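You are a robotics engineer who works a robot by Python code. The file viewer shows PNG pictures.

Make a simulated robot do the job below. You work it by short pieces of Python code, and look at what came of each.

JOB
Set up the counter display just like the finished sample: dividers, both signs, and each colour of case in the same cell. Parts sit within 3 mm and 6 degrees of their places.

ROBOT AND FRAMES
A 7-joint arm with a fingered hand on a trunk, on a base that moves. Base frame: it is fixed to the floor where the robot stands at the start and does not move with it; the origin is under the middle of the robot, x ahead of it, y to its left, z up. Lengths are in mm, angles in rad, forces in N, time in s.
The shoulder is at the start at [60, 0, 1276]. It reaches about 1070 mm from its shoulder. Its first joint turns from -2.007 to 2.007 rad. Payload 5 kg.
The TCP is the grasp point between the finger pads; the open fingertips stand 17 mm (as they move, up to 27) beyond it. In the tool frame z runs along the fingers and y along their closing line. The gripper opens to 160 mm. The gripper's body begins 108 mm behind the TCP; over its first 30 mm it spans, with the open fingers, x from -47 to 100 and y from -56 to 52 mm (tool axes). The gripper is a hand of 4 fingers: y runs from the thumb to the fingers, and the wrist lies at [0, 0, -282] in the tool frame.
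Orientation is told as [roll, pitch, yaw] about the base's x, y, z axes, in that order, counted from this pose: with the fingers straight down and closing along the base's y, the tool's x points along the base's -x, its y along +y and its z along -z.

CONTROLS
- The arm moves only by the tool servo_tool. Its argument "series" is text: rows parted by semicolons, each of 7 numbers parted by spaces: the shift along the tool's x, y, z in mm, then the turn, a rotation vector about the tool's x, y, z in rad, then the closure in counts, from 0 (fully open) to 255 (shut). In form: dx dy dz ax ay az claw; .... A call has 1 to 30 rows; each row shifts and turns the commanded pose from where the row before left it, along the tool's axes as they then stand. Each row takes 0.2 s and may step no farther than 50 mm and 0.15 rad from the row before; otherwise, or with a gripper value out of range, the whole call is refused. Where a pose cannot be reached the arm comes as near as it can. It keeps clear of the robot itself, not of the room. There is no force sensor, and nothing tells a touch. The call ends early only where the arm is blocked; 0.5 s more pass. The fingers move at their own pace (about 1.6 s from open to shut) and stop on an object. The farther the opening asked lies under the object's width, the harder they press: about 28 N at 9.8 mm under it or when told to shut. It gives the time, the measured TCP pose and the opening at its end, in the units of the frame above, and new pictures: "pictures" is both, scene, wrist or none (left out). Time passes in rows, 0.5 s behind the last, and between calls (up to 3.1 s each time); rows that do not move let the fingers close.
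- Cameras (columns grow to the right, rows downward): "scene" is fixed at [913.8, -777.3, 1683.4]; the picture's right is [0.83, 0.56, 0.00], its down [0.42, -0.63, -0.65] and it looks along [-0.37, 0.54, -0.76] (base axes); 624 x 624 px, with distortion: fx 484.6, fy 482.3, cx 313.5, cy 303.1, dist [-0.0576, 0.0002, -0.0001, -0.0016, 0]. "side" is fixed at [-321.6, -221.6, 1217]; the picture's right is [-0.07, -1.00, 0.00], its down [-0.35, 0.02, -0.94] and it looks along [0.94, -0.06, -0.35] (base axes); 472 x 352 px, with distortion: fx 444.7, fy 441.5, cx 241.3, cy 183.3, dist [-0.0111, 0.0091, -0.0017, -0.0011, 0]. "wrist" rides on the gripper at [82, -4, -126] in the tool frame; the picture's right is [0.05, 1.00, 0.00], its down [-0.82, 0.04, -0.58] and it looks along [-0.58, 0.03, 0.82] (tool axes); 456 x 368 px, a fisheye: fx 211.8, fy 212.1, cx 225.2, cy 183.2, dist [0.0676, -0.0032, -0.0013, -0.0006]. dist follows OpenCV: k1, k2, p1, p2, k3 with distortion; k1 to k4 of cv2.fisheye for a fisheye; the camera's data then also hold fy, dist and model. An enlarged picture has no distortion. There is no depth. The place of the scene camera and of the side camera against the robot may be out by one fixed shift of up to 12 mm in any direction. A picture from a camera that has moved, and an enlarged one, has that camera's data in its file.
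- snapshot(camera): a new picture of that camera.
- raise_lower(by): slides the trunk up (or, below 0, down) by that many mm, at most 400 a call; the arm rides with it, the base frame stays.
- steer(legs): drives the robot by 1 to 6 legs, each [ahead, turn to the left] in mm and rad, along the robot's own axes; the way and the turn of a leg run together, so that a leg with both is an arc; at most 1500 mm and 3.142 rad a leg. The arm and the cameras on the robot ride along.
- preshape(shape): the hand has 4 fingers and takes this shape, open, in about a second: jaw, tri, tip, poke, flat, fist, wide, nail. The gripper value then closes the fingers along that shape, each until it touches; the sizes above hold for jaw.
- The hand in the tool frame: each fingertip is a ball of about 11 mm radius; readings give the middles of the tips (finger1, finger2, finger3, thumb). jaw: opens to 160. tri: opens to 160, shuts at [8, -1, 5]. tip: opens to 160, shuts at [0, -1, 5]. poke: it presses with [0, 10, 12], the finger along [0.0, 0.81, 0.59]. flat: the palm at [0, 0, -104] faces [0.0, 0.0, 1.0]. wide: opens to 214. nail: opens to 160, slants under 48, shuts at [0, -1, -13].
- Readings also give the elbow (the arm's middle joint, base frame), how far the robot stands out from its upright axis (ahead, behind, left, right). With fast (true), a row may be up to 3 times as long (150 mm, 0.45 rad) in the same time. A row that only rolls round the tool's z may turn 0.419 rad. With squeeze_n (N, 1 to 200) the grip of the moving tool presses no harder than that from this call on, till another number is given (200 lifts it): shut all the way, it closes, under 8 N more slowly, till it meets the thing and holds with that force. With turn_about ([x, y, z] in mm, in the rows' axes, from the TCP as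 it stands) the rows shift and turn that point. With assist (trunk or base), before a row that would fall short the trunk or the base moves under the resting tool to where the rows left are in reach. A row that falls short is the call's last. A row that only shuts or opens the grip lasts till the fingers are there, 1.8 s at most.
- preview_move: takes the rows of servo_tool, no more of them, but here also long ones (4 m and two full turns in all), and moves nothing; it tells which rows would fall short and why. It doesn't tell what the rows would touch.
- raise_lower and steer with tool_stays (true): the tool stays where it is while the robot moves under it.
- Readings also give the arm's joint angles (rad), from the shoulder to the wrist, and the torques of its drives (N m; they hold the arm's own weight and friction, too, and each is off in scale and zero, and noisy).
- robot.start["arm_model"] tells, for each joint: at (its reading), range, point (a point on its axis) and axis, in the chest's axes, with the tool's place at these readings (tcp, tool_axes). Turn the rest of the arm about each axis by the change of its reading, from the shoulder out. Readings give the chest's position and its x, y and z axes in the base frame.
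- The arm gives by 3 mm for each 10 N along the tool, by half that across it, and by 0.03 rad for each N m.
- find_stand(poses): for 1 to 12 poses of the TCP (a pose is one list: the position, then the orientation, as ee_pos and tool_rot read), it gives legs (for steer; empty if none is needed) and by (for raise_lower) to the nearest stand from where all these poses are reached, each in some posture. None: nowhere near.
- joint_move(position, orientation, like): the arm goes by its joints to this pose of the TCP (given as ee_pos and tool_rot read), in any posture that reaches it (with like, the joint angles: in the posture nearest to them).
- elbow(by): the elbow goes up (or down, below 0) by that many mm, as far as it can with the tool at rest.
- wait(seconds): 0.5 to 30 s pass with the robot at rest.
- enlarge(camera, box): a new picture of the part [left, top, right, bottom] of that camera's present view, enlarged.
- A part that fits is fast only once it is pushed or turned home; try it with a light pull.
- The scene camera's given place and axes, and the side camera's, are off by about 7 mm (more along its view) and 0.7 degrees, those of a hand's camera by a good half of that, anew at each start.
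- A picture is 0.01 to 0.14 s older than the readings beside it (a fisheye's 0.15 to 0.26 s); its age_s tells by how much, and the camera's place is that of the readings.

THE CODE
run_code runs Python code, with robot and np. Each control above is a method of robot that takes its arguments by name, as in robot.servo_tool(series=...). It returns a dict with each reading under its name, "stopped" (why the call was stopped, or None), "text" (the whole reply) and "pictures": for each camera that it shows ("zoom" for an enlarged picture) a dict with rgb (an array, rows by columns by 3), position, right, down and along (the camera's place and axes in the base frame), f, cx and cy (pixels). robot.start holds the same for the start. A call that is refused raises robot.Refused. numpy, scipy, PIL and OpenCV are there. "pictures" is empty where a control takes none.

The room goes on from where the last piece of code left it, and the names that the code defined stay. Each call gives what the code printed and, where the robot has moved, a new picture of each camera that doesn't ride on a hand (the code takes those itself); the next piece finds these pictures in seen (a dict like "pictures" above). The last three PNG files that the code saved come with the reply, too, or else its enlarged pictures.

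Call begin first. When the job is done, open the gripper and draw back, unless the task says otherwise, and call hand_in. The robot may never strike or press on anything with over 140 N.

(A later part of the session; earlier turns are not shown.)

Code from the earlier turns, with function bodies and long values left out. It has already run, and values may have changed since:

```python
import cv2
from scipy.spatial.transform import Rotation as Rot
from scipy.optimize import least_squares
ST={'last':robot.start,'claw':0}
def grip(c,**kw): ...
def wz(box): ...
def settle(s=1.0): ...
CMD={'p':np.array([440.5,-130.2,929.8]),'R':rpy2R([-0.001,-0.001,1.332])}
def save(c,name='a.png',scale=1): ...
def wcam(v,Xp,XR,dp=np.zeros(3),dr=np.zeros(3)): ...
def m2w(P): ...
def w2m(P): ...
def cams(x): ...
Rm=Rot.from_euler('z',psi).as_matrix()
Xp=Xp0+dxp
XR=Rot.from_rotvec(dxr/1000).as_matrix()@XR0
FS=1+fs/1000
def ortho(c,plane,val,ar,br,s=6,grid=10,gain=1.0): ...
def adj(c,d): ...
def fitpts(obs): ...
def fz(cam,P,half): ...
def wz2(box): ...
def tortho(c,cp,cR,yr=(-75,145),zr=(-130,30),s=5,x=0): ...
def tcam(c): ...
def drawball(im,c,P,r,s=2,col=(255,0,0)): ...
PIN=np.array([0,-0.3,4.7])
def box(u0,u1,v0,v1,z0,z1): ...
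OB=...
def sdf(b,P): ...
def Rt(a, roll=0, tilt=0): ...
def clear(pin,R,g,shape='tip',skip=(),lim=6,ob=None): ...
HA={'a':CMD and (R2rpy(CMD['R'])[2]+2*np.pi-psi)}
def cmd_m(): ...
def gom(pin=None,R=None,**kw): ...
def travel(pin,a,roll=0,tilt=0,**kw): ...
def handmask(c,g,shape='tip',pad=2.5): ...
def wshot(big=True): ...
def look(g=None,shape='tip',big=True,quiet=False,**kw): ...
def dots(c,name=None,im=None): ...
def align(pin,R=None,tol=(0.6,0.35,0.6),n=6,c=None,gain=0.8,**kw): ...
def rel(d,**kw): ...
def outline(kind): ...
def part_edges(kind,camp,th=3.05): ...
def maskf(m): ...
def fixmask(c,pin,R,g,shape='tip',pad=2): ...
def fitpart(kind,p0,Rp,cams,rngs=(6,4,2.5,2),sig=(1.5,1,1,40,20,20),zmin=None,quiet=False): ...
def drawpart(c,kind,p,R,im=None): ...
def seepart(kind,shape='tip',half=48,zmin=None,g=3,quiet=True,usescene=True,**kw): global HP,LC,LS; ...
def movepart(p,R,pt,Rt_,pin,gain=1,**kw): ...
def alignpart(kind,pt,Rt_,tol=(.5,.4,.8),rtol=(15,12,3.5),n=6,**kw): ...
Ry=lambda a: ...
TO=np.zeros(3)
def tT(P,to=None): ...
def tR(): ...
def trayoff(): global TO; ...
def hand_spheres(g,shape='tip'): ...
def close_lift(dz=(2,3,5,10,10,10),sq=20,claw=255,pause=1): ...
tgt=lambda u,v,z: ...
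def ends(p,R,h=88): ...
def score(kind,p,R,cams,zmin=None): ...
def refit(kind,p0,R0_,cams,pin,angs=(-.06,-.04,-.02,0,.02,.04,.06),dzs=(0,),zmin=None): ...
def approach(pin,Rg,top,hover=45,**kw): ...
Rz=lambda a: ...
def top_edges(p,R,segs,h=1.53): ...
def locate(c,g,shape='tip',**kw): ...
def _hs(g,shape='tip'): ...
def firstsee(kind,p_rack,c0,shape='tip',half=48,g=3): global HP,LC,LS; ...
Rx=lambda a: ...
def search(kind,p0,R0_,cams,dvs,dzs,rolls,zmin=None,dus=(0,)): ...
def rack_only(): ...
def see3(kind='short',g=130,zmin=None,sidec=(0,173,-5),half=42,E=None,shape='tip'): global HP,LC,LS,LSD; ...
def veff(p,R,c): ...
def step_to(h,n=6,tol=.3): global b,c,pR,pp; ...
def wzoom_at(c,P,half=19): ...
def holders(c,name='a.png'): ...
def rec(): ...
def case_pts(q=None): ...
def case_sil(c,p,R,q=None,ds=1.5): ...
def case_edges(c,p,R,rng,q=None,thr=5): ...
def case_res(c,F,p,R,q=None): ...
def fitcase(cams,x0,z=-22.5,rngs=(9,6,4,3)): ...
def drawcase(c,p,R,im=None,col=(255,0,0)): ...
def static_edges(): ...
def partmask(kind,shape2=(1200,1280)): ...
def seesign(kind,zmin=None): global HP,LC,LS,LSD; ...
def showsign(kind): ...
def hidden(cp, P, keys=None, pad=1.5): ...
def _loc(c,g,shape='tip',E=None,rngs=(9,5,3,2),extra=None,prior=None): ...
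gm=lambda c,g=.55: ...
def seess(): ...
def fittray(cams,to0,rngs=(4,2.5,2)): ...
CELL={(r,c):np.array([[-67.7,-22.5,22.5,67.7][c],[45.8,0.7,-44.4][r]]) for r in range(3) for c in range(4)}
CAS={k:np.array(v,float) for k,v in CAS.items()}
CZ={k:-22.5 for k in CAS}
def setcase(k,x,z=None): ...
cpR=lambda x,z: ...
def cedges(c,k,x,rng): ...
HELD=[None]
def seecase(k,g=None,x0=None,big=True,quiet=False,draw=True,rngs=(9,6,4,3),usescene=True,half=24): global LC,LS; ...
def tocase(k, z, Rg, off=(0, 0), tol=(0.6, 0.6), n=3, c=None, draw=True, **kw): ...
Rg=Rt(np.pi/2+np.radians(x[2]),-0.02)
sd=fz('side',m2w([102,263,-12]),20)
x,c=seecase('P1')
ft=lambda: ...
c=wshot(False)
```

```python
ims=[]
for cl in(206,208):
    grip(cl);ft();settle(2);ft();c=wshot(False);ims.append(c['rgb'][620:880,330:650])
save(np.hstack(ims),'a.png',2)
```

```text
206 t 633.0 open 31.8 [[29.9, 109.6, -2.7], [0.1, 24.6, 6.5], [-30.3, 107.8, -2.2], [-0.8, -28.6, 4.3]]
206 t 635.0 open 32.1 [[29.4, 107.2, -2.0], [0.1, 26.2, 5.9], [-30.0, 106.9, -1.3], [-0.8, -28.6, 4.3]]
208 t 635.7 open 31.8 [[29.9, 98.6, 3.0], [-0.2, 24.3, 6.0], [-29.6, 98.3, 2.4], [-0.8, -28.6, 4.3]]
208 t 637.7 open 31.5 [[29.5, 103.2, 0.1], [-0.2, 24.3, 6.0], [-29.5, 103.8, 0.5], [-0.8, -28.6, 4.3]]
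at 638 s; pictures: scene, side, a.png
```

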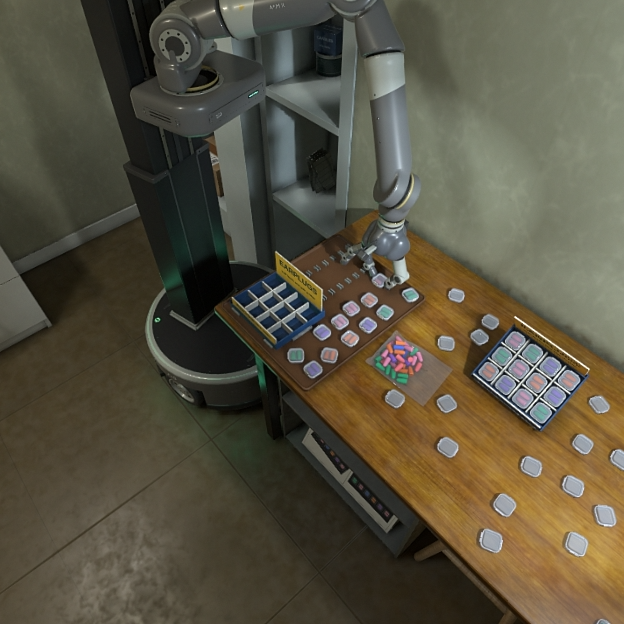

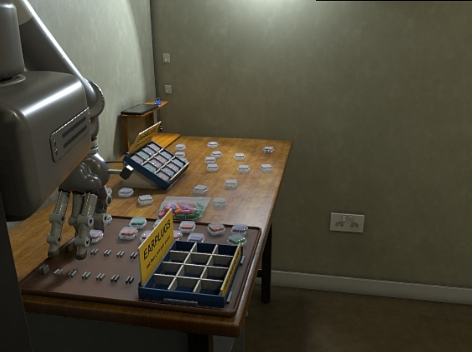

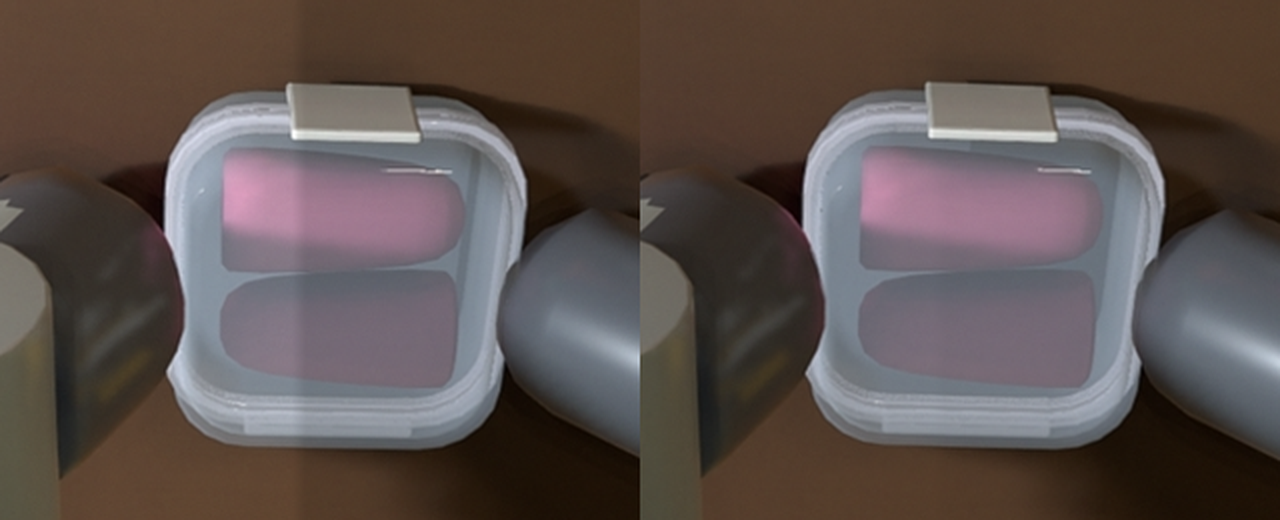

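```python
def hand_spheres(g,shape='tip'):
    S,nm=_hs(g,'tip' if shape.startswith('tip') else shape)
    if shape=='tip2' or (shape=='tip' and (ST['claw']==255 or HELD[0])):
        k=np.char.startswith(nm,'spare');Q0=S[k].copy()
        for f in((.5,1) if ST['claw']==255 else (.4,.8)):
            Q=Q0.copy();a=f*0.262;y=Q[:,1]-38;z=Q[:,2]+108;Q[:,1]=38+y*np.cos(a)-z*np.sin(a);Q[:,2]=-108+y*np.sin(a)+z*np.cos(a)
            S=np.vstack([S,Q]);nm=np.r_[nm,['crept']*len(Q)]
    return S,nm
def heldmask(shape2=(1200,1280)):
    Q=(case_pts()*[1.15,1.2,1])@HC[1].T+HC[0]+PIN
    q=(Q-Xp)@XR.T;uv=q[:,:2]/q[:,2:]*800*FS+[640,840];m=np.zeros(shape2,np.uint8);cv2.fillConvexPoly(m,cv2.convexHull(uv.astype(np.int32)),1);return m
def seeheld(update=True,usescene=True,sig=(.7,.7,.5,25,25,25),rngs=(5,3,2.5)):
    global HC,LC,LS
    c=look(g=31,quiet=True,extra=heldmask());p0=c['pin']+c['R']@HC[0];R0_=c['R']@HC[1];c['mask']=handmask(c,31,pad=1.5);cams=[c]
    s=fz('scene',m2w(p0+[0,0,8]),24);s['mask']=fixmask(s,c['pin'],c['R'],31,pad=2)
    if usescene: cams.append(s)
    d=np.zeros(6);pr=lambda d:(p0+d[:3],Rot.from_rotvec(d[3:]/1000).as_matrix()@R0_)
    for rng in rngs:
        F=[case_edges(cc,*pr(d),rng) for cc in cams]
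        d=least_squares(lambda d:np.concatenate([w*case_res(cc,f,*pr(d)) for cc,f,w in zip(cams,F,(1,.3))]+[d/np.array(sig)]),d,max_nfev=10).x
    p,R=pr(d);LC,LS=c,s
    print(' held',p,'rot°',np.degrees(Rot.from_matrix(R).as_euler('xyz')),'pin',c['pin'],'d',d,'n',c['n_ok'],'%.2f'%c['med'],[(len(f[0]),round(float(np.median(np.abs(f[5]))),2) if len(f[0]) else None) for f in F],'open',ST['last']['opening'])
    if update: HC=(c['R'].T@(p-c['pin']),c['R'].T@R)
    im=drawcase(c,p,R);save(np.hstack([im[430:1054,340:964],cv2.resize(drawcase(s,p,R),(624,624))]),'a.png')
    return p,R,c
def takecase(k):
    global HC
    HELD[0]=k;x,c=seecase(k,g=31);p,R=cpR(x,CZ[k]);HC=(c['R'].T@(p-c['pin']),c['R'].T@R);OB.pop(k);print('HC',HC[0]);return c
c=takecase('P1')
rel([0,0,5],step=2,w=0);rel([0,0,30],step=6);pp,pR,c=seeheld();ft()
```

```text
P1 [101.71 262.81   0.27] moved [-0.25 -0.06  0.14] pin [101.71 263.2   -8.53] rel [ 0.42 -0.32 13.97] n 61 w 50 0.32 s 35 0.65 oth {}
HC [ 0.42 -0.32 13.97]
 held [101.35 263.97  11.59] rot° [-0.15 -0.75  0.33] pin [101.44 264.45  26.42] d [ -0.05  -0.07  -0.86  -1.57 -15.72   2.75] n 68 0.29 [(58, 0.36), (12, 1.01)] open 29.8
208 t 641.1 open 29.8 [[29.8, 105.0, -1.2], [-0.2, 24.3, 6.0], [-29.9, 105.2, -0.6], [-0.8, -28.6, 4.3]]
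at 641 s; pictures: scene, side, a.png
```

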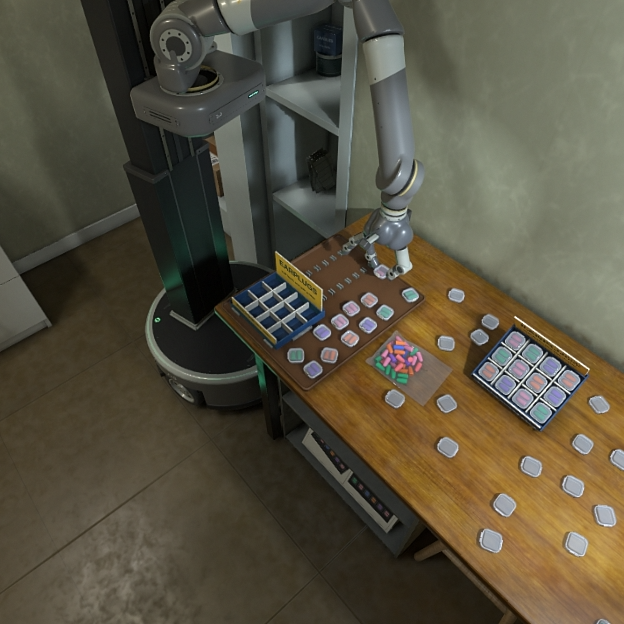

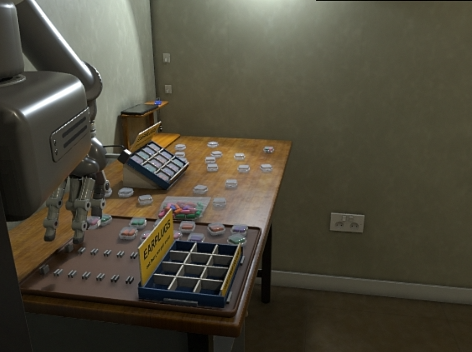

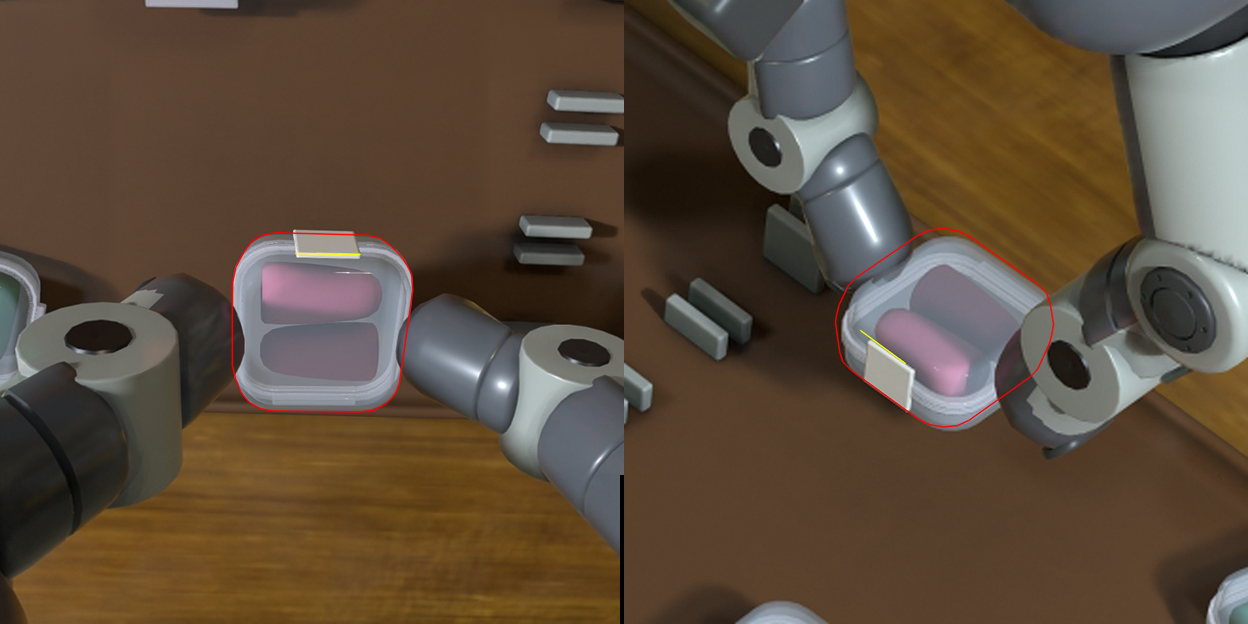

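```python
def wcrop():
    z=wz([185,140,265,220]);return z['rgb']
i0=wcrop();rel([0,0,-28],step=6,w=.6);i1=wcrop();pp,pR,c=seeheld(rngs=(9,5,3));settle(4);i2=wcrop();pp,pR,c=seeheld(rngs=(9,5,3));ft()
save(np.hstack([i0,i1,i2]),'b.png');save(fz('side',m2w([102,263,-8]),20),'c.png',2)
```

```text
held [103.18 264.91 -15.42] rot° [-0.3  -1.82  0.61] pin [103.16 265.34  -0.38] d [  0.09   0.06  -0.21  -2.17 -17.96   3.46] n 66 0.28 [(58, 0.3), (39, 0.63)] open 29.8
 held [103.49 264.75 -16.41] rot° [-0.43 -1.9   0.71] pin [103.25 265.36  -0.33] d [ 0.22 -0.19 -1.04 -2.07 -1.4   1.35] n 65 0.22 [(58, 0.43), (39, 0.65)] open 29.6
208 t 647.2 open 29.6 [[29.9, 113.7, -6.2], [-0.2, 24.3, 6.0], [-29.9, 113.6, -5.5], [-0.1, -26.5, 4.7]]
at 647 s; pictures: scene, side, a.png, b.png, c.png
```

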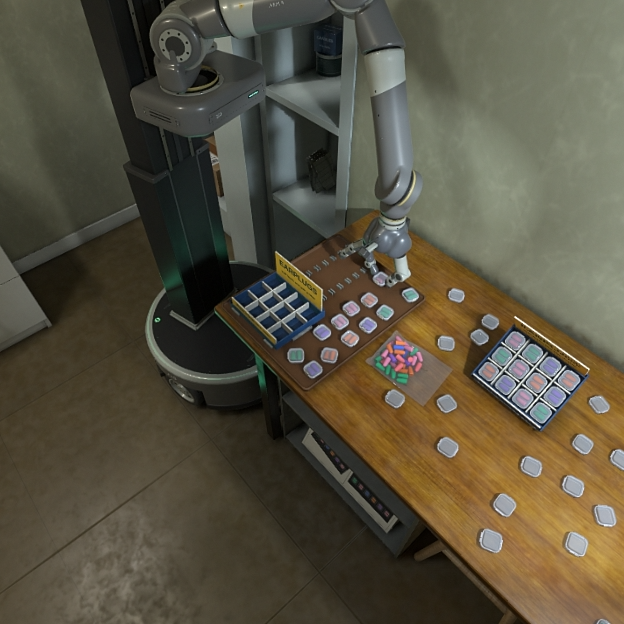

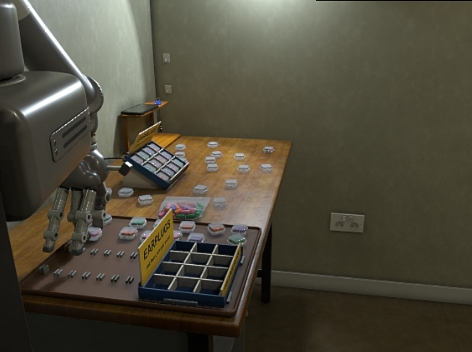

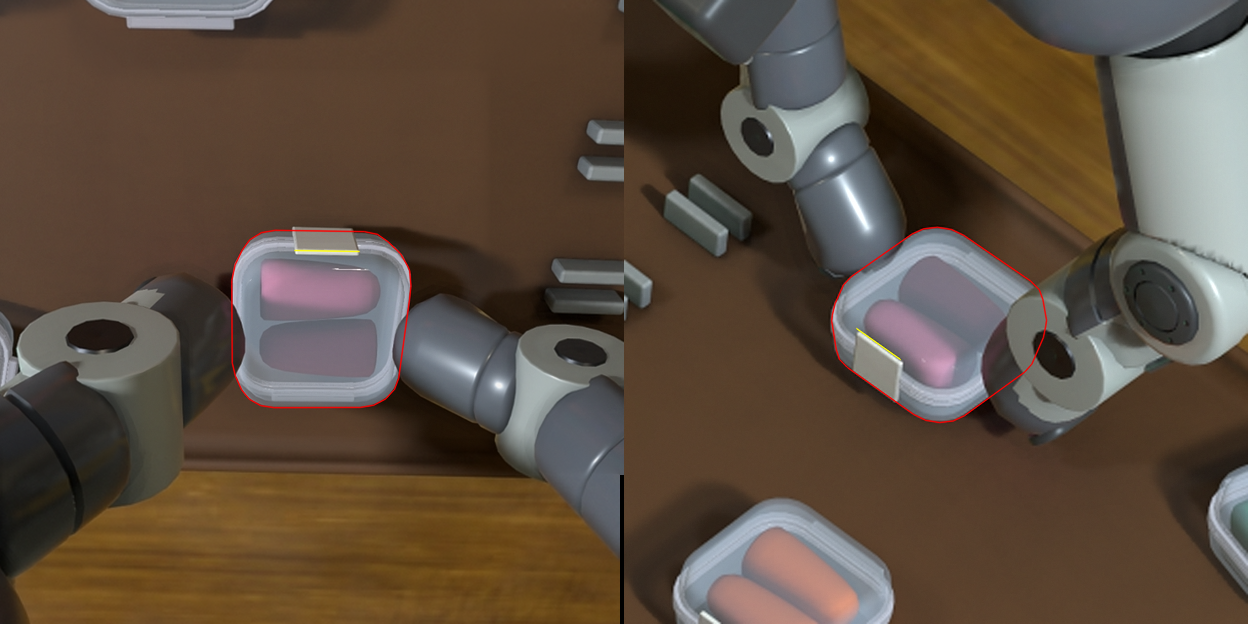

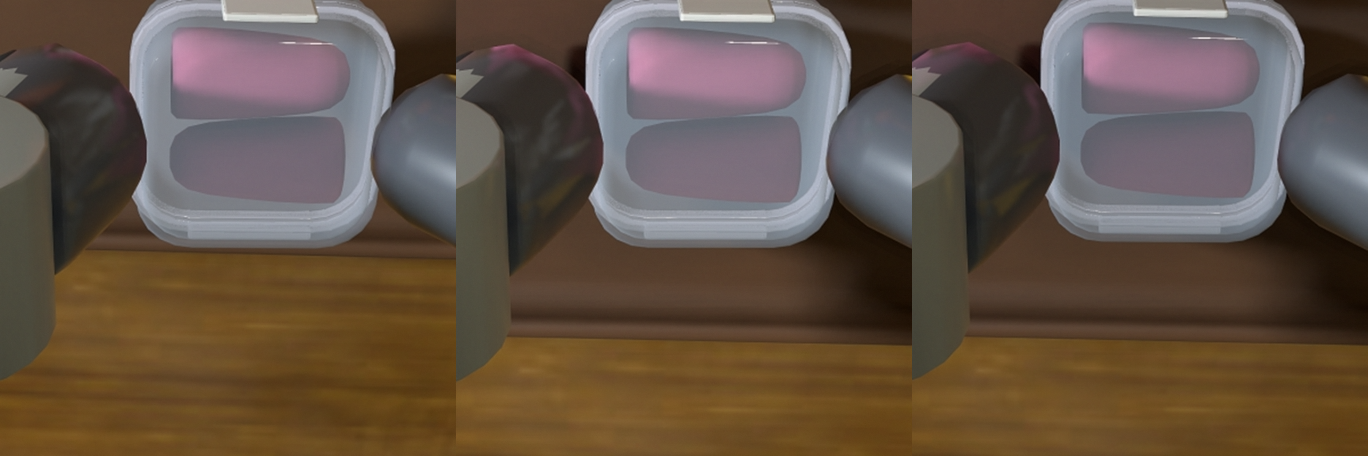

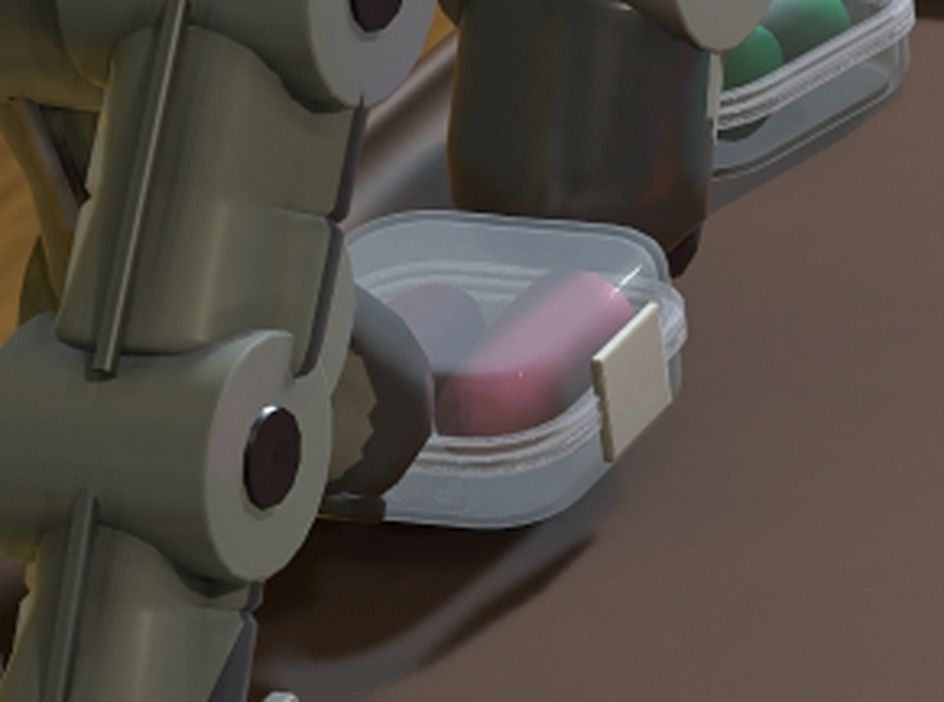

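```python
def hang():
    global HC
    c=wshot(False);t=dict(c);R=CMD['R'];cc=dict(wcam(c,Xp,XR));cc['mask']=handmask(cc,31,pad=1.5)
    pin=w2m(CMD['p']+R@PIN);Rh=Rm.T@R;p0=pin+Rh@HC[0];R0_=Rh@HC[1];d=np.zeros(6);pr=lambda d:(p0+d[:3],Rot.from_rotvec(d[3:]/1000).as_matrix()@R0_)
    ax=Rh[:,0]
    for rng in(9,5,3):
        F=case_edges(cc,*pr(d),rng);d=least_squares(lambda d:np.r_[case_res(cc,F,*pr(d)),d/np.array([2,2,2,25,25,40]),(d[:3]@ax)/.15],d,max_nfev=10).x
    p,Rr=pr(d);HC=(Rh.T@(p-pin),Rh.T@Rr)
    print('t',ST['last']['t'],'hang',HC[0],'rot°',np.degrees(Rot.from_matrix(Rr).as_euler('xyz')),len(F[0]),'%.2f'%np.median(np.abs(F[5])),'open',ST['last']['opening'],'spare',ST['last']['fingertips'][0][1]);return HC[0][2]
for i in range(6):
    h=hang()
    if h>20.5: break
    settle(3)
save(fz('side',m2w([102,263,-8]),20),'c.png',2)
```

```text
t 647.2 hang [ 0.55 -0.66 16.37] rot° [-0.32 -1.75  0.56] 59 0.28 open 29.6 spare 113.7
t 650.2 hang [ 0.51  0.13 16.73] rot° [-0.22 -2.01  0.79] 57 0.29 open 29.5 spare 122.9
t 653.2 hang [ 0.49  0.12 16.76] rot° [-0.09 -2.08  0.81] 57 0.30 open 29.5 spare 122.9
t 656.2 hang [ 0.46  0.12 16.77] rot° [ 0.04 -2.12  0.79] 57 0.29 open 29.5 spare 122.9
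t 659.2 hang [ 0.44  0.12 16.78] rot° [ 0.17 -2.11  0.77] 57 0.29 open 29.5 spare 122.9
t 662.2 hang [ 0.43  0.12 16.79] rot° [ 0.28 -2.12  0.77] 57 0.31 open 29.5 spare 122.9
at 665 s; pictures: scene, side, c.png
```

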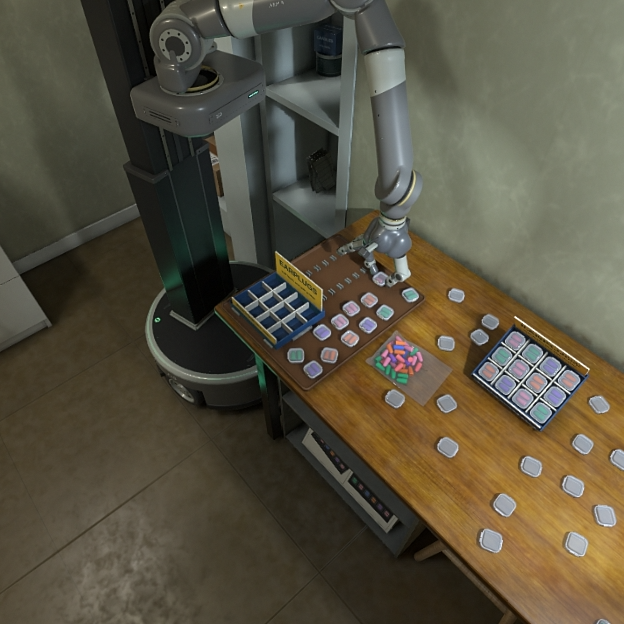

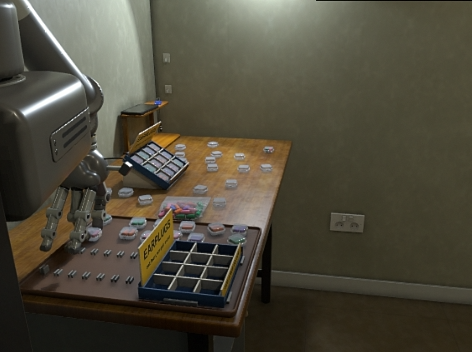

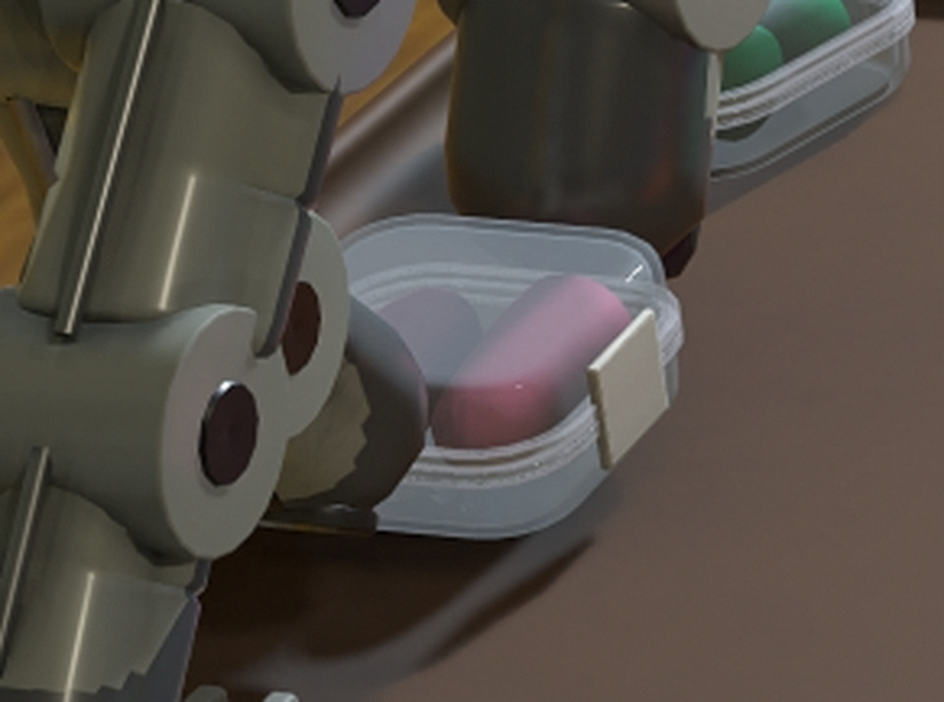

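```python
rel([0,0,-5.2],step=1.5,w=.5);grip(190);settle(.8);HELD[0]=None
x,c=seecase('P1',x0=(103,265,.7));setcase('P1',x)
Rg=Rt(np.pi/2+np.radians(x[2]),-0.03)
def tocase(k,z,Rg,off=(0,0),tol=(.6,.6),n=3,c=None,draw=True,**kw):
    last=None
    for i in range(n+1):
        if c is None:
            x,c=seecase(k,quiet=True,draw=draw,**kw);q=c['qual']
            assert q[0]>25 and q[1]<1.0 and np.linalg.norm(c['moved'][:2])<4,(x,q,c['moved'])
            setcase(k,x)
        x=CAS[k];e=np.r_[x[:2]+off,z]-c['pin'];er=Rot.from_matrix(Rg@c['R'].T).as_rotvec()
        if (np.linalg.norm(e[:2])<tol[0] and abs(e[2])<tol[1] and np.linalg.norm(er)<.014) or i==n: break
        p0,Rc=cmd_m();g_=np.where(np.abs(e)>3,1,.5)
        gom(p0+e*g_,Rot.from_rotvec(er*.8).as_matrix()@Rc if np.linalg.norm(er)>.007 else Rc,w=.6,step=4);c=None
    print(' ',k,CAS[k],'it',i,'pin',c['pin'],'err',e,'rot',er*1000,'w %d %.2f s %d %.2f'%c['qual']);return c
c=tocase('P1',-8.8,Rg,n=6,c=c)
grip(205);settle(.6);ft();c=takecase('P1')
rel([0,0,6],step=2,w=.5)
for i in range(4):
    h=hang();settle(3)
```

```text
P1 [102.06 262.99   0.37] moved [-0.94 -2.01 -0.33] pin [102.58 263.52  -7.16] rel [ 0.56  0.17 15.35] n 63 w 83 0.22 s 48 0.63 oth {}
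  P1 [102.06 263.03   0.38] it 4 pin [102.15 263.27  -8.41] err [-0.08 -0.24 -0.39] rot [ 0.51  1.9  -1.29] w 79 0.20 s 47 0.52
205 t 674.8 open 31.8 [[29.7, 106.7, -1.4], [-0.1, 26.0, 6.6], [-29.8, 106.8, -0.6], [0.0, -28.2, 3.9]]
  P1 [102.39 263.02   0.62] moved [ 0.32 -0.02  0.24] pin [102.24 263.27  -8.04] rel [ 0.24 -0.54 14.45] n 63 w 50 0.29 s 35 0.66 oth {}
HC [ 0.24 -0.54 14.45]
t 676.4 hang [ 0.25  0.04 16.12] rot° [ 0.59 -0.89  0.65] 59 0.31 open 29.5 spare 123.2
t 679.4 hang [ 0.24 -0.22 16.17] rot° [ 0.69 -1.46  0.73] 59 0.28 open 30.5 spare 118.6
t 682.4 hang [ 0.24 -0.24 16.17] rot° [ 0.73 -1.6   0.77] 58 0.27 open 30.5 spare 118.5
t 685.4 hang [ 0.24 -0.25 16.17] rot° [ 0.75 -1.66  0.78] 57 0.28 open 30.5 spare 118.5
at 688 s; pictures: scene, side, a.png
```

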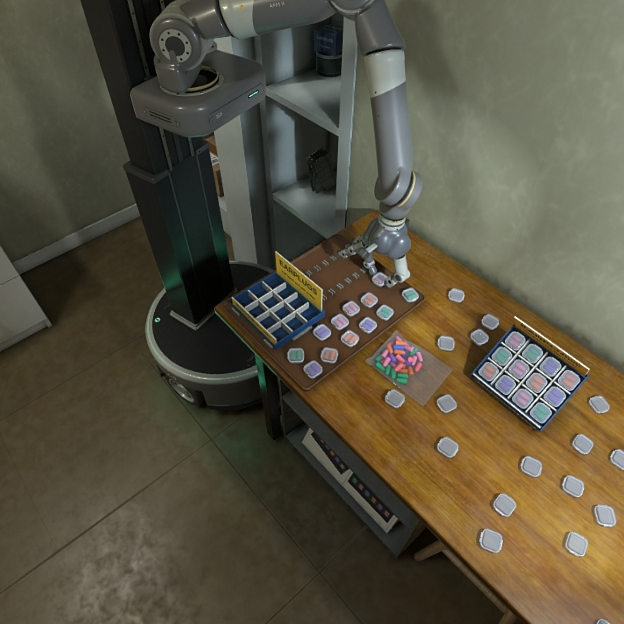

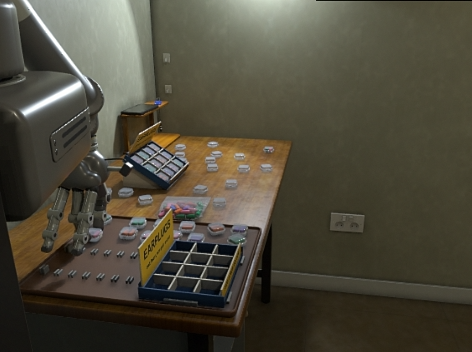

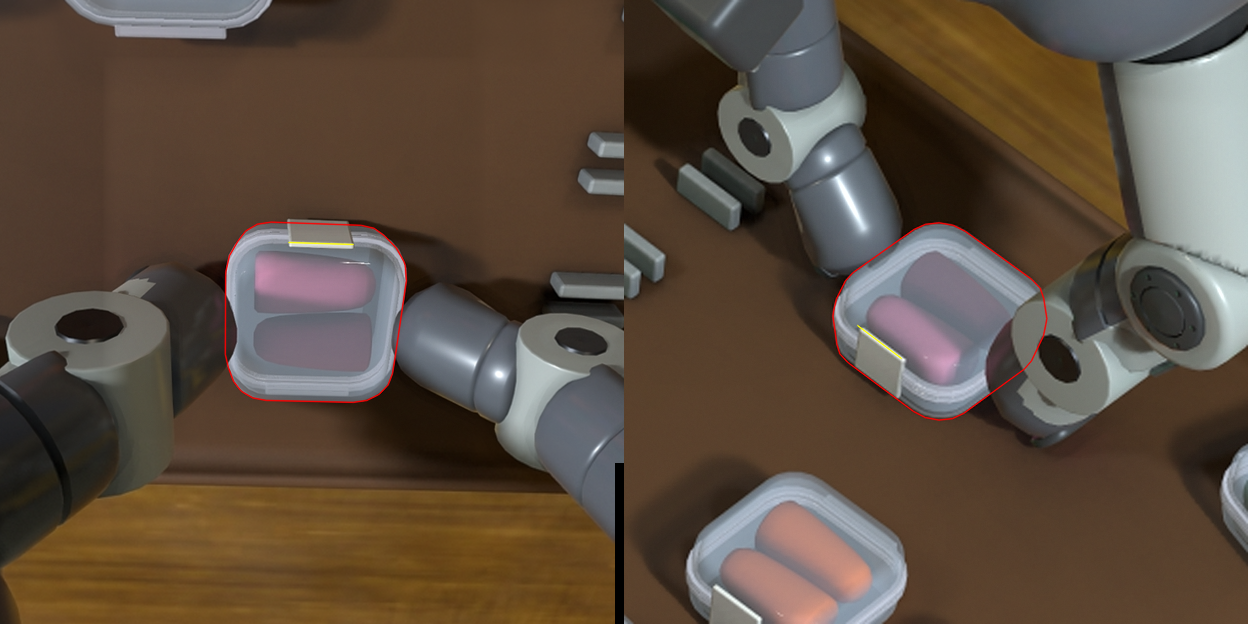

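```python
rel([0,0,4],step=4,w=0)
rel([0,-25,0],step=25,w=0);rel([0,25,0],step=25,w=0);rel([-20,0,0],step=20,w=0);rel([20,0,0],step=20,w=0);rel([0,0,20],step=20,w=0);rel([0,0,-20],step=20,w=.6)
h=hang()
```

```text
t 694.0 hang [ 0.23 -0.26 16.21] rot° [ 0.74 -1.72  0.78] 58 0.28 open 30.2 spare 118.5
at 694 s; pictures: scene, side, 2642_zoom.png, 2643_zoom.png, 2644_zoom.png
```

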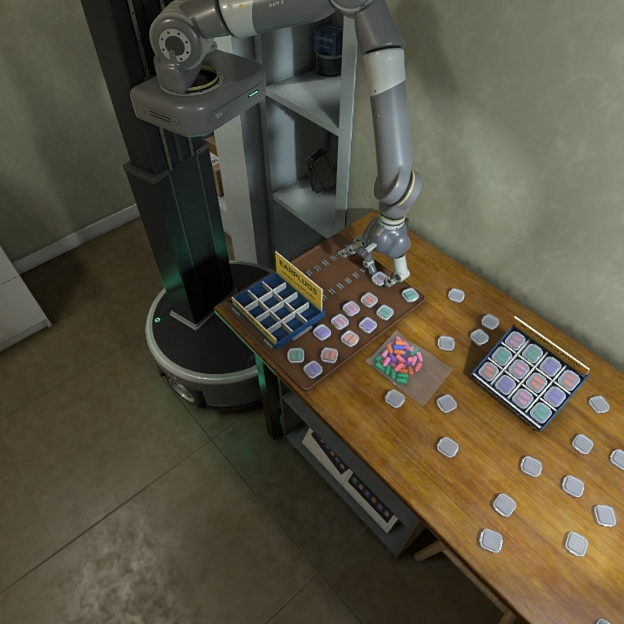

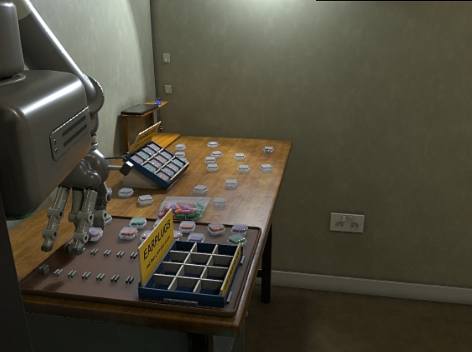

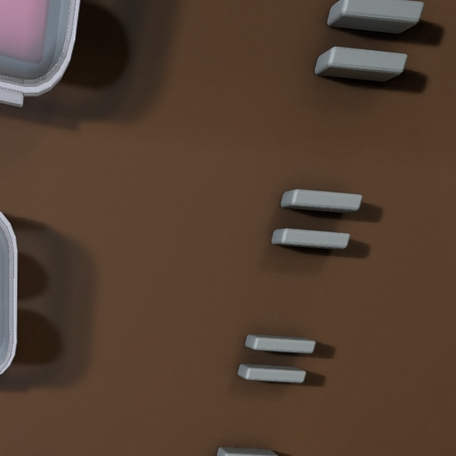

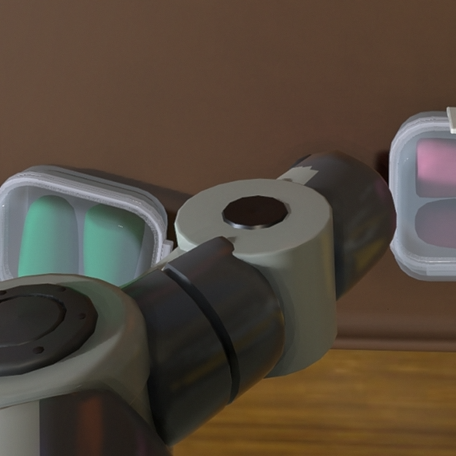

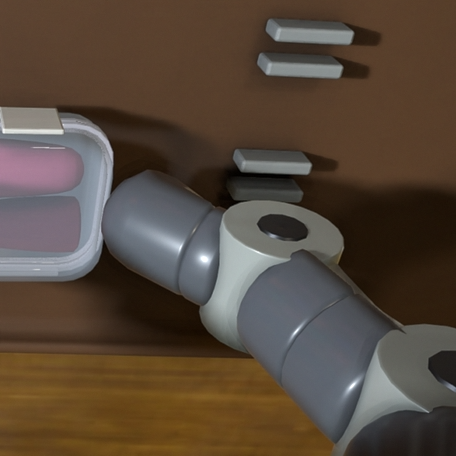

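```python
def pathclear(p0,R0_,p1,R1,g,skip=(),lim=6,n=None):
    rv=Rot.from_matrix(R1@R0_.T).as_rotvec();n=n or int(max(np.linalg.norm(p1-p0)/5,np.linalg.norm(rv)/.04))+1;out={}
    for t in np.linspace(0,1,n+1):
        R=Rot.from_rotvec(rv*t).as_matrix()@R0_;p=p0+(p1-p0)*t
        o=clear(p,R,g,skip=skip,lim=lim)
        if HELD[0]:
            Q=(case_pts()@HC[1].T+HC[0])@R.T+p
            for k,b in OB.items():
                d=sdf(b,Q).min()
                if k not in skip and d<lim and (k not in o or d<o[k][0]): o[k]=(round(float(d),1),'held')
        for k,v in o.items():
            if k not in out or v[0]<out[k][0]: out[k]=v
    return out
def safe(pin,a=None,roll=-0.03,tilt=0,lim=6,step=20,w=0,skip=(),astep=.1):
    p0,Rc=cmd_m();a=HA['a'] if a is None else a;a0=HA['a'];pin=np.array(pin,float);n=int(np.ceil(abs(a-a0)/1.5)) or 1;g=ST['last']['opening'];pp_,RR=p0,Rc
    for i in range(1,n+1):
        p1=p0+(pin-p0)*i/n;R1=Rt(a0+(a-a0)*i/n,roll,tilt);o=pathclear(pp_,RR,p1,R1,g,skip=skip,lim=lim);assert not o,o;pp_,RR=p1,R1
    r=travel(pin,a,roll,tilt,step=step,w=w,astep=astep);assert not r.get('stopped') and 'short' not in r['text'],r['text'];return r
HA['a']=np.pi/2+np.radians(.4)
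p_,_=cmd_m();gom([p_[0],p_[1],30],step=10,w=0);safe([p_[0],p_[1],108],step=15)
T_=tgt(*CELL[1,1],0);safe([T_[0],T_[1],108],np.pi/2,step=20);safe([T_[0],T_[1],30],step=12,w=.8)
t=trayoff();pp,pR,c=seeheld();save(dots(c),'b.png',.8)
```

```text
tray offset [-0.59  0.7   0.71]
 held [-24.81   0.99  11.52] rot° [ 0.4  -1.58  0.6 ] pin [-24.57   1.25  27.71] d [-0.03 -0.01  0.03 -5.37  3.59  1.8 ] n 395 0.27 [(55, 0.34), (32, 1.0)] open 30.2
at 703 s; pictures: scene, side, a.png, b.png
```

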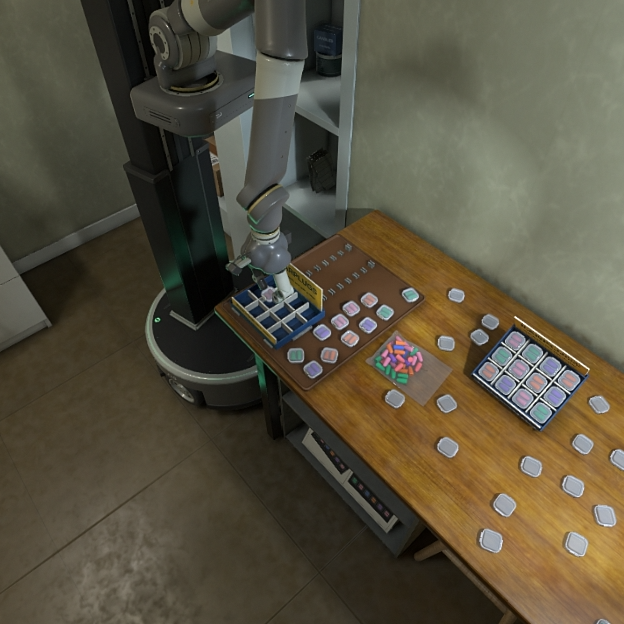

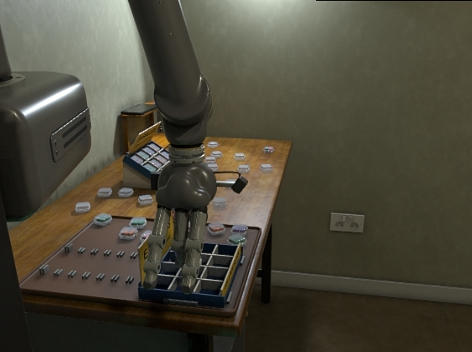

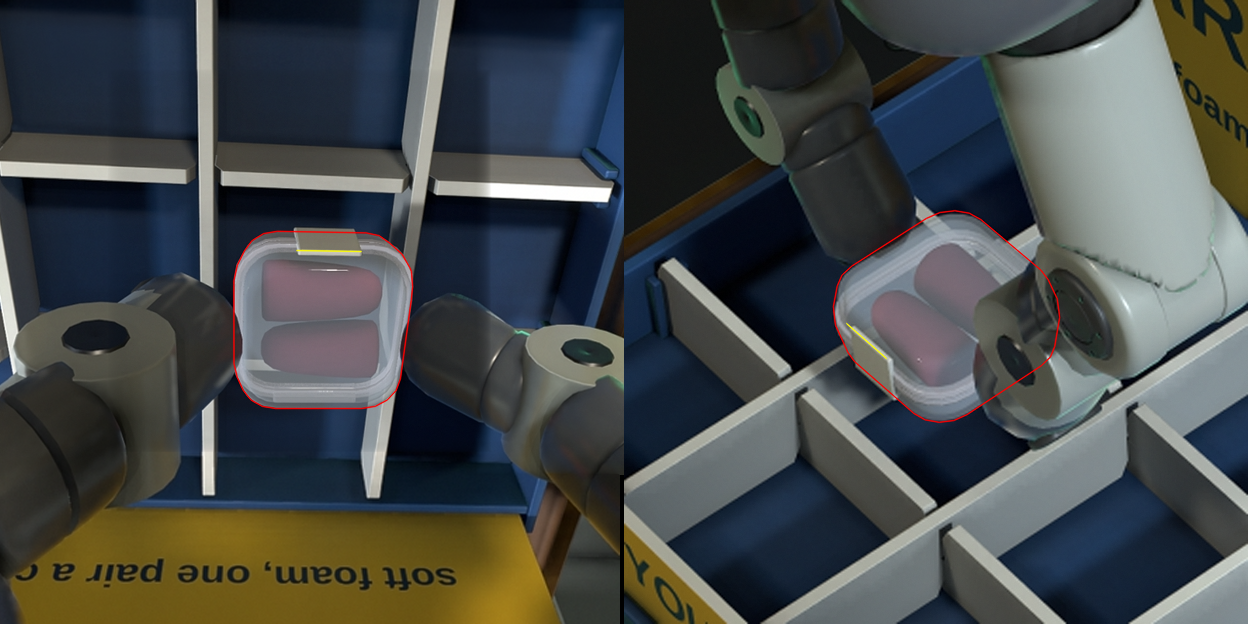

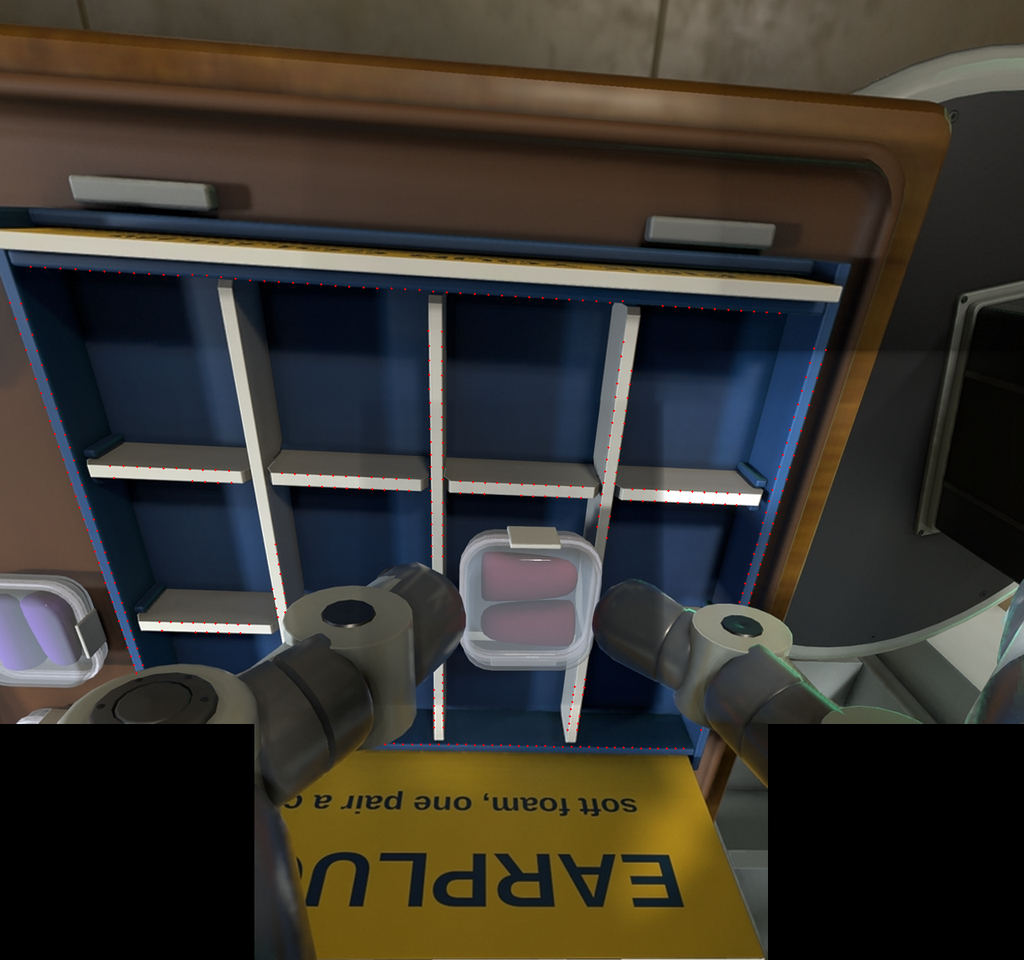

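```python
def tocell(rc,zpin,tol=.5,n=5,obs=None,ztol=.6,off=(0,0)):
    T_=tgt(*(CELL[rc]+off),0)
    for i in range(n+1):
        p,R,c=obs if obs is not None else seeheld(usescene=False);obs=None
        assert c['n_ok']>60
        ctr=p+R@[0,0,8];e=np.r_[T_[:2]-ctr[:2],zpin-c['pin'][2]];er=Rot.from_matrix(tR()@R.T).as_rotvec()
        ax=c['R'][:,1];er=er-ax*(er@ax)   # the case swings freely about the pinch line
        if (np.abs(e[:2]).max()<tol and abs(e[2])<ztol and np.linalg.norm(er)<.018) or i==n: break
        assert np.linalg.norm(e[:2])<6 and np.linalg.norm(er)<.15
        g_=np.where(np.abs(e)>1.5,.9,.55);g_[2]=1 if abs(e[2])>2 else .55;dR=Rot.from_rotvec(er*.8).as_matrix() if np.linalg.norm(er)>.012 else np.eye(3)
        p0,Rc=cmd_m();gom(p0+e*g_+(dR@(c['pin']-ctr)-(c['pin']-ctr)),dR@Rc,w=.6,step=3)
    print('  cell err',e,'rot°',np.degrees(er));return p,R,c
o=tocell((1,1),19.5,tol=1,ztol=1.5,obs=(pp,pR,c));o=tocell((1,1),13.3,obs=o)
save(fz('side',m2w([-23,1,5]),24),'b.png',2)
```

```text
held [-22.57   0.58   4.54] rot° [ 1.18 -0.14  0.24] pin [-21.91   0.79  20.73] d [-0.03  0.05 -0.01 13.47  1.09  2.86] n 387 0.28 [(54, 0.33)] open 30.2
  cell err [-0.5   0.97 -1.23] rot° [-0.01  0.13 -0.26]
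 held [-23.15   1.79  -2.6 ] rot° [ 1.59 -0.29  0.09] pin [-22.5    1.96  13.56] d [ 0.    0.02  0.03  6.58 -2.12 -2.94] n 370 0.28 [(55, 0.27)] open 30.2
  cell err [ 0.09 -0.18 -0.26] rot° [-0.01  0.28 -0.14]
at 706 s; pictures: scene, side, a.png, b.png
```

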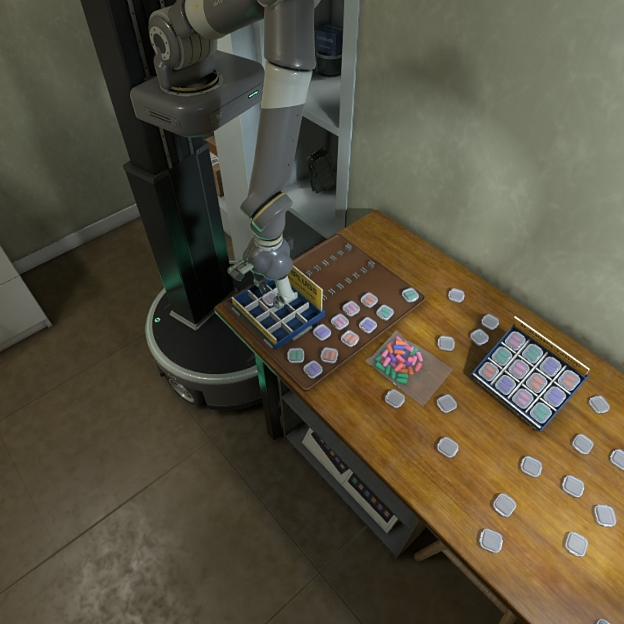

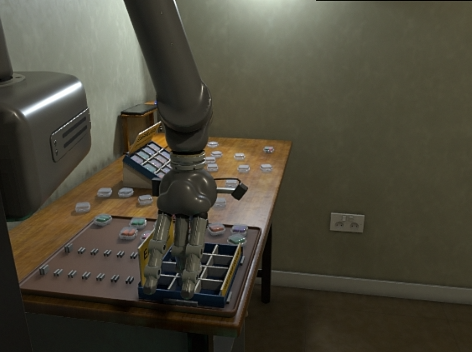

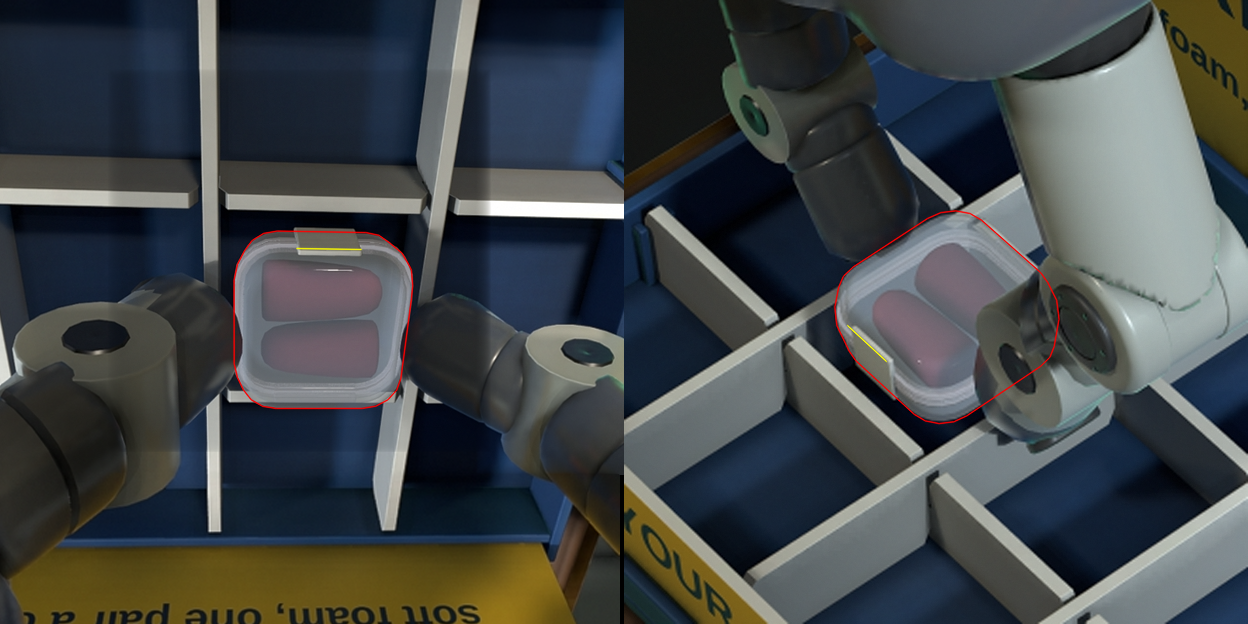

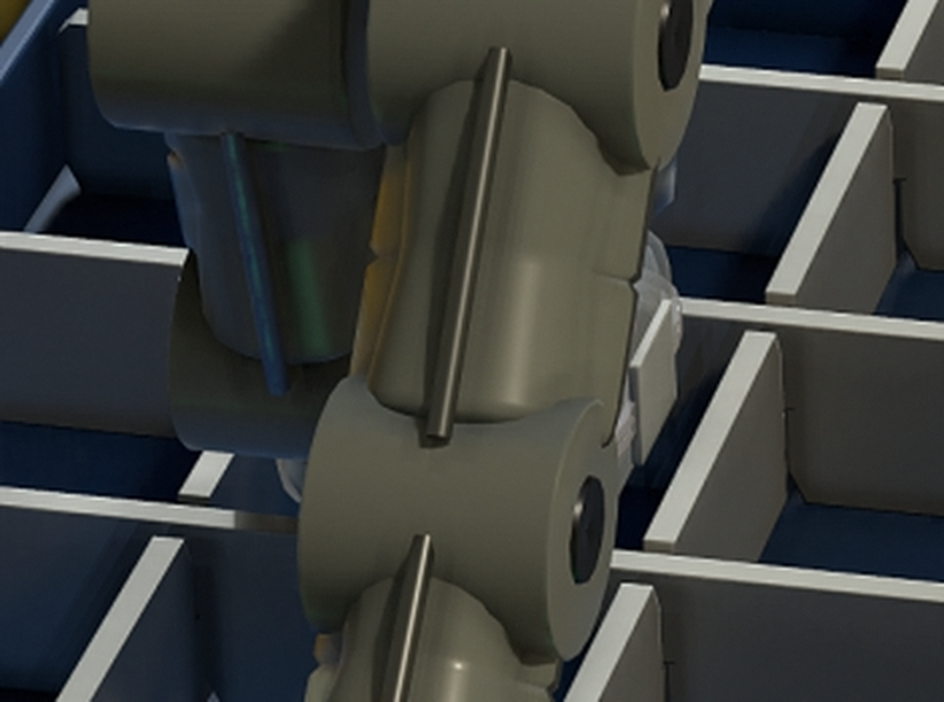

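```python
WALLS=['L1','L2','S0','S-45','S45','wl','wr','wfi','wri']
def hidden(cp,P,keys=None,pad=1.5):
    h=np.zeros(len(P),bool)
    for k,(c0,hh,a,r) in OB.items():
        if keys is None:
            if not (k in('bs','ss') or (k in CAS and CZ[k]<-21)): continue
        elif k not in keys or not (k in('bs','ss') or k in CAS or k in WALLS): continue
        if k in WALLS: c0=c0+[TO[0],TO[1],0]
        Rk=Rz(a);o=(cp-c0)@Rk;Q=(P-c0)@Rk;d=Q-o;H=hh+pad
        inside=np.all(np.abs(Q)<H+.5,1)
        with np.errstate(divide='ignore',invalid='ignore'):
            t1=(-H-o)/d;t2=(H-o)/d
        tn=np.minimum(t1,t2).max(1);tf=np.maximum(t1,t2).min(1)
        hit=(tn<tf)&(tn<1)&(tf>0)
        if k in('bs','ss') and keys is None: hit&=~(inside&(Q[:,2]>hh[2]-2))
        h|=hit
    return h
PLACED={}
def incell(k,x=None):
    x=CAS[k] if x is None else x;e=(np.r_[x[:2]-TO[:2],0]@tR())[:2]-CELL[PLACED[k]];return np.r_[e,x[2]-np.degrees(TO[2]/1000)]
def release(k,rc,up=22):
    grip(192);settle(.6);HELD[0]=None;PLACED[k]=rc;T_=tgt(*CELL[rc],0);setcase(k,[T_[0],T_[1],0],z=-19.5)
    rel([0,0,up],step=6,w=.6);x,c=seecase(k,rngs=(14,9,6,4,3));setcase(k,x);print('IN CELL',k,rc,incell(k));return c
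c=release('P1',(1,1))
```

```text
P1 [-22.83   1.8   -1.71] moved [ 0.27  0.42 -1.71] pin [-21.74   1.93  35.89] rel [-0.08 -1.92 55.37] n 502 w 56 0.27 s 28 1.26 oth {}
IN CELL P1 (1, 1) [ 0.27  0.42 -1.75]
at 710 s; pictures: scene, side, a.png
```

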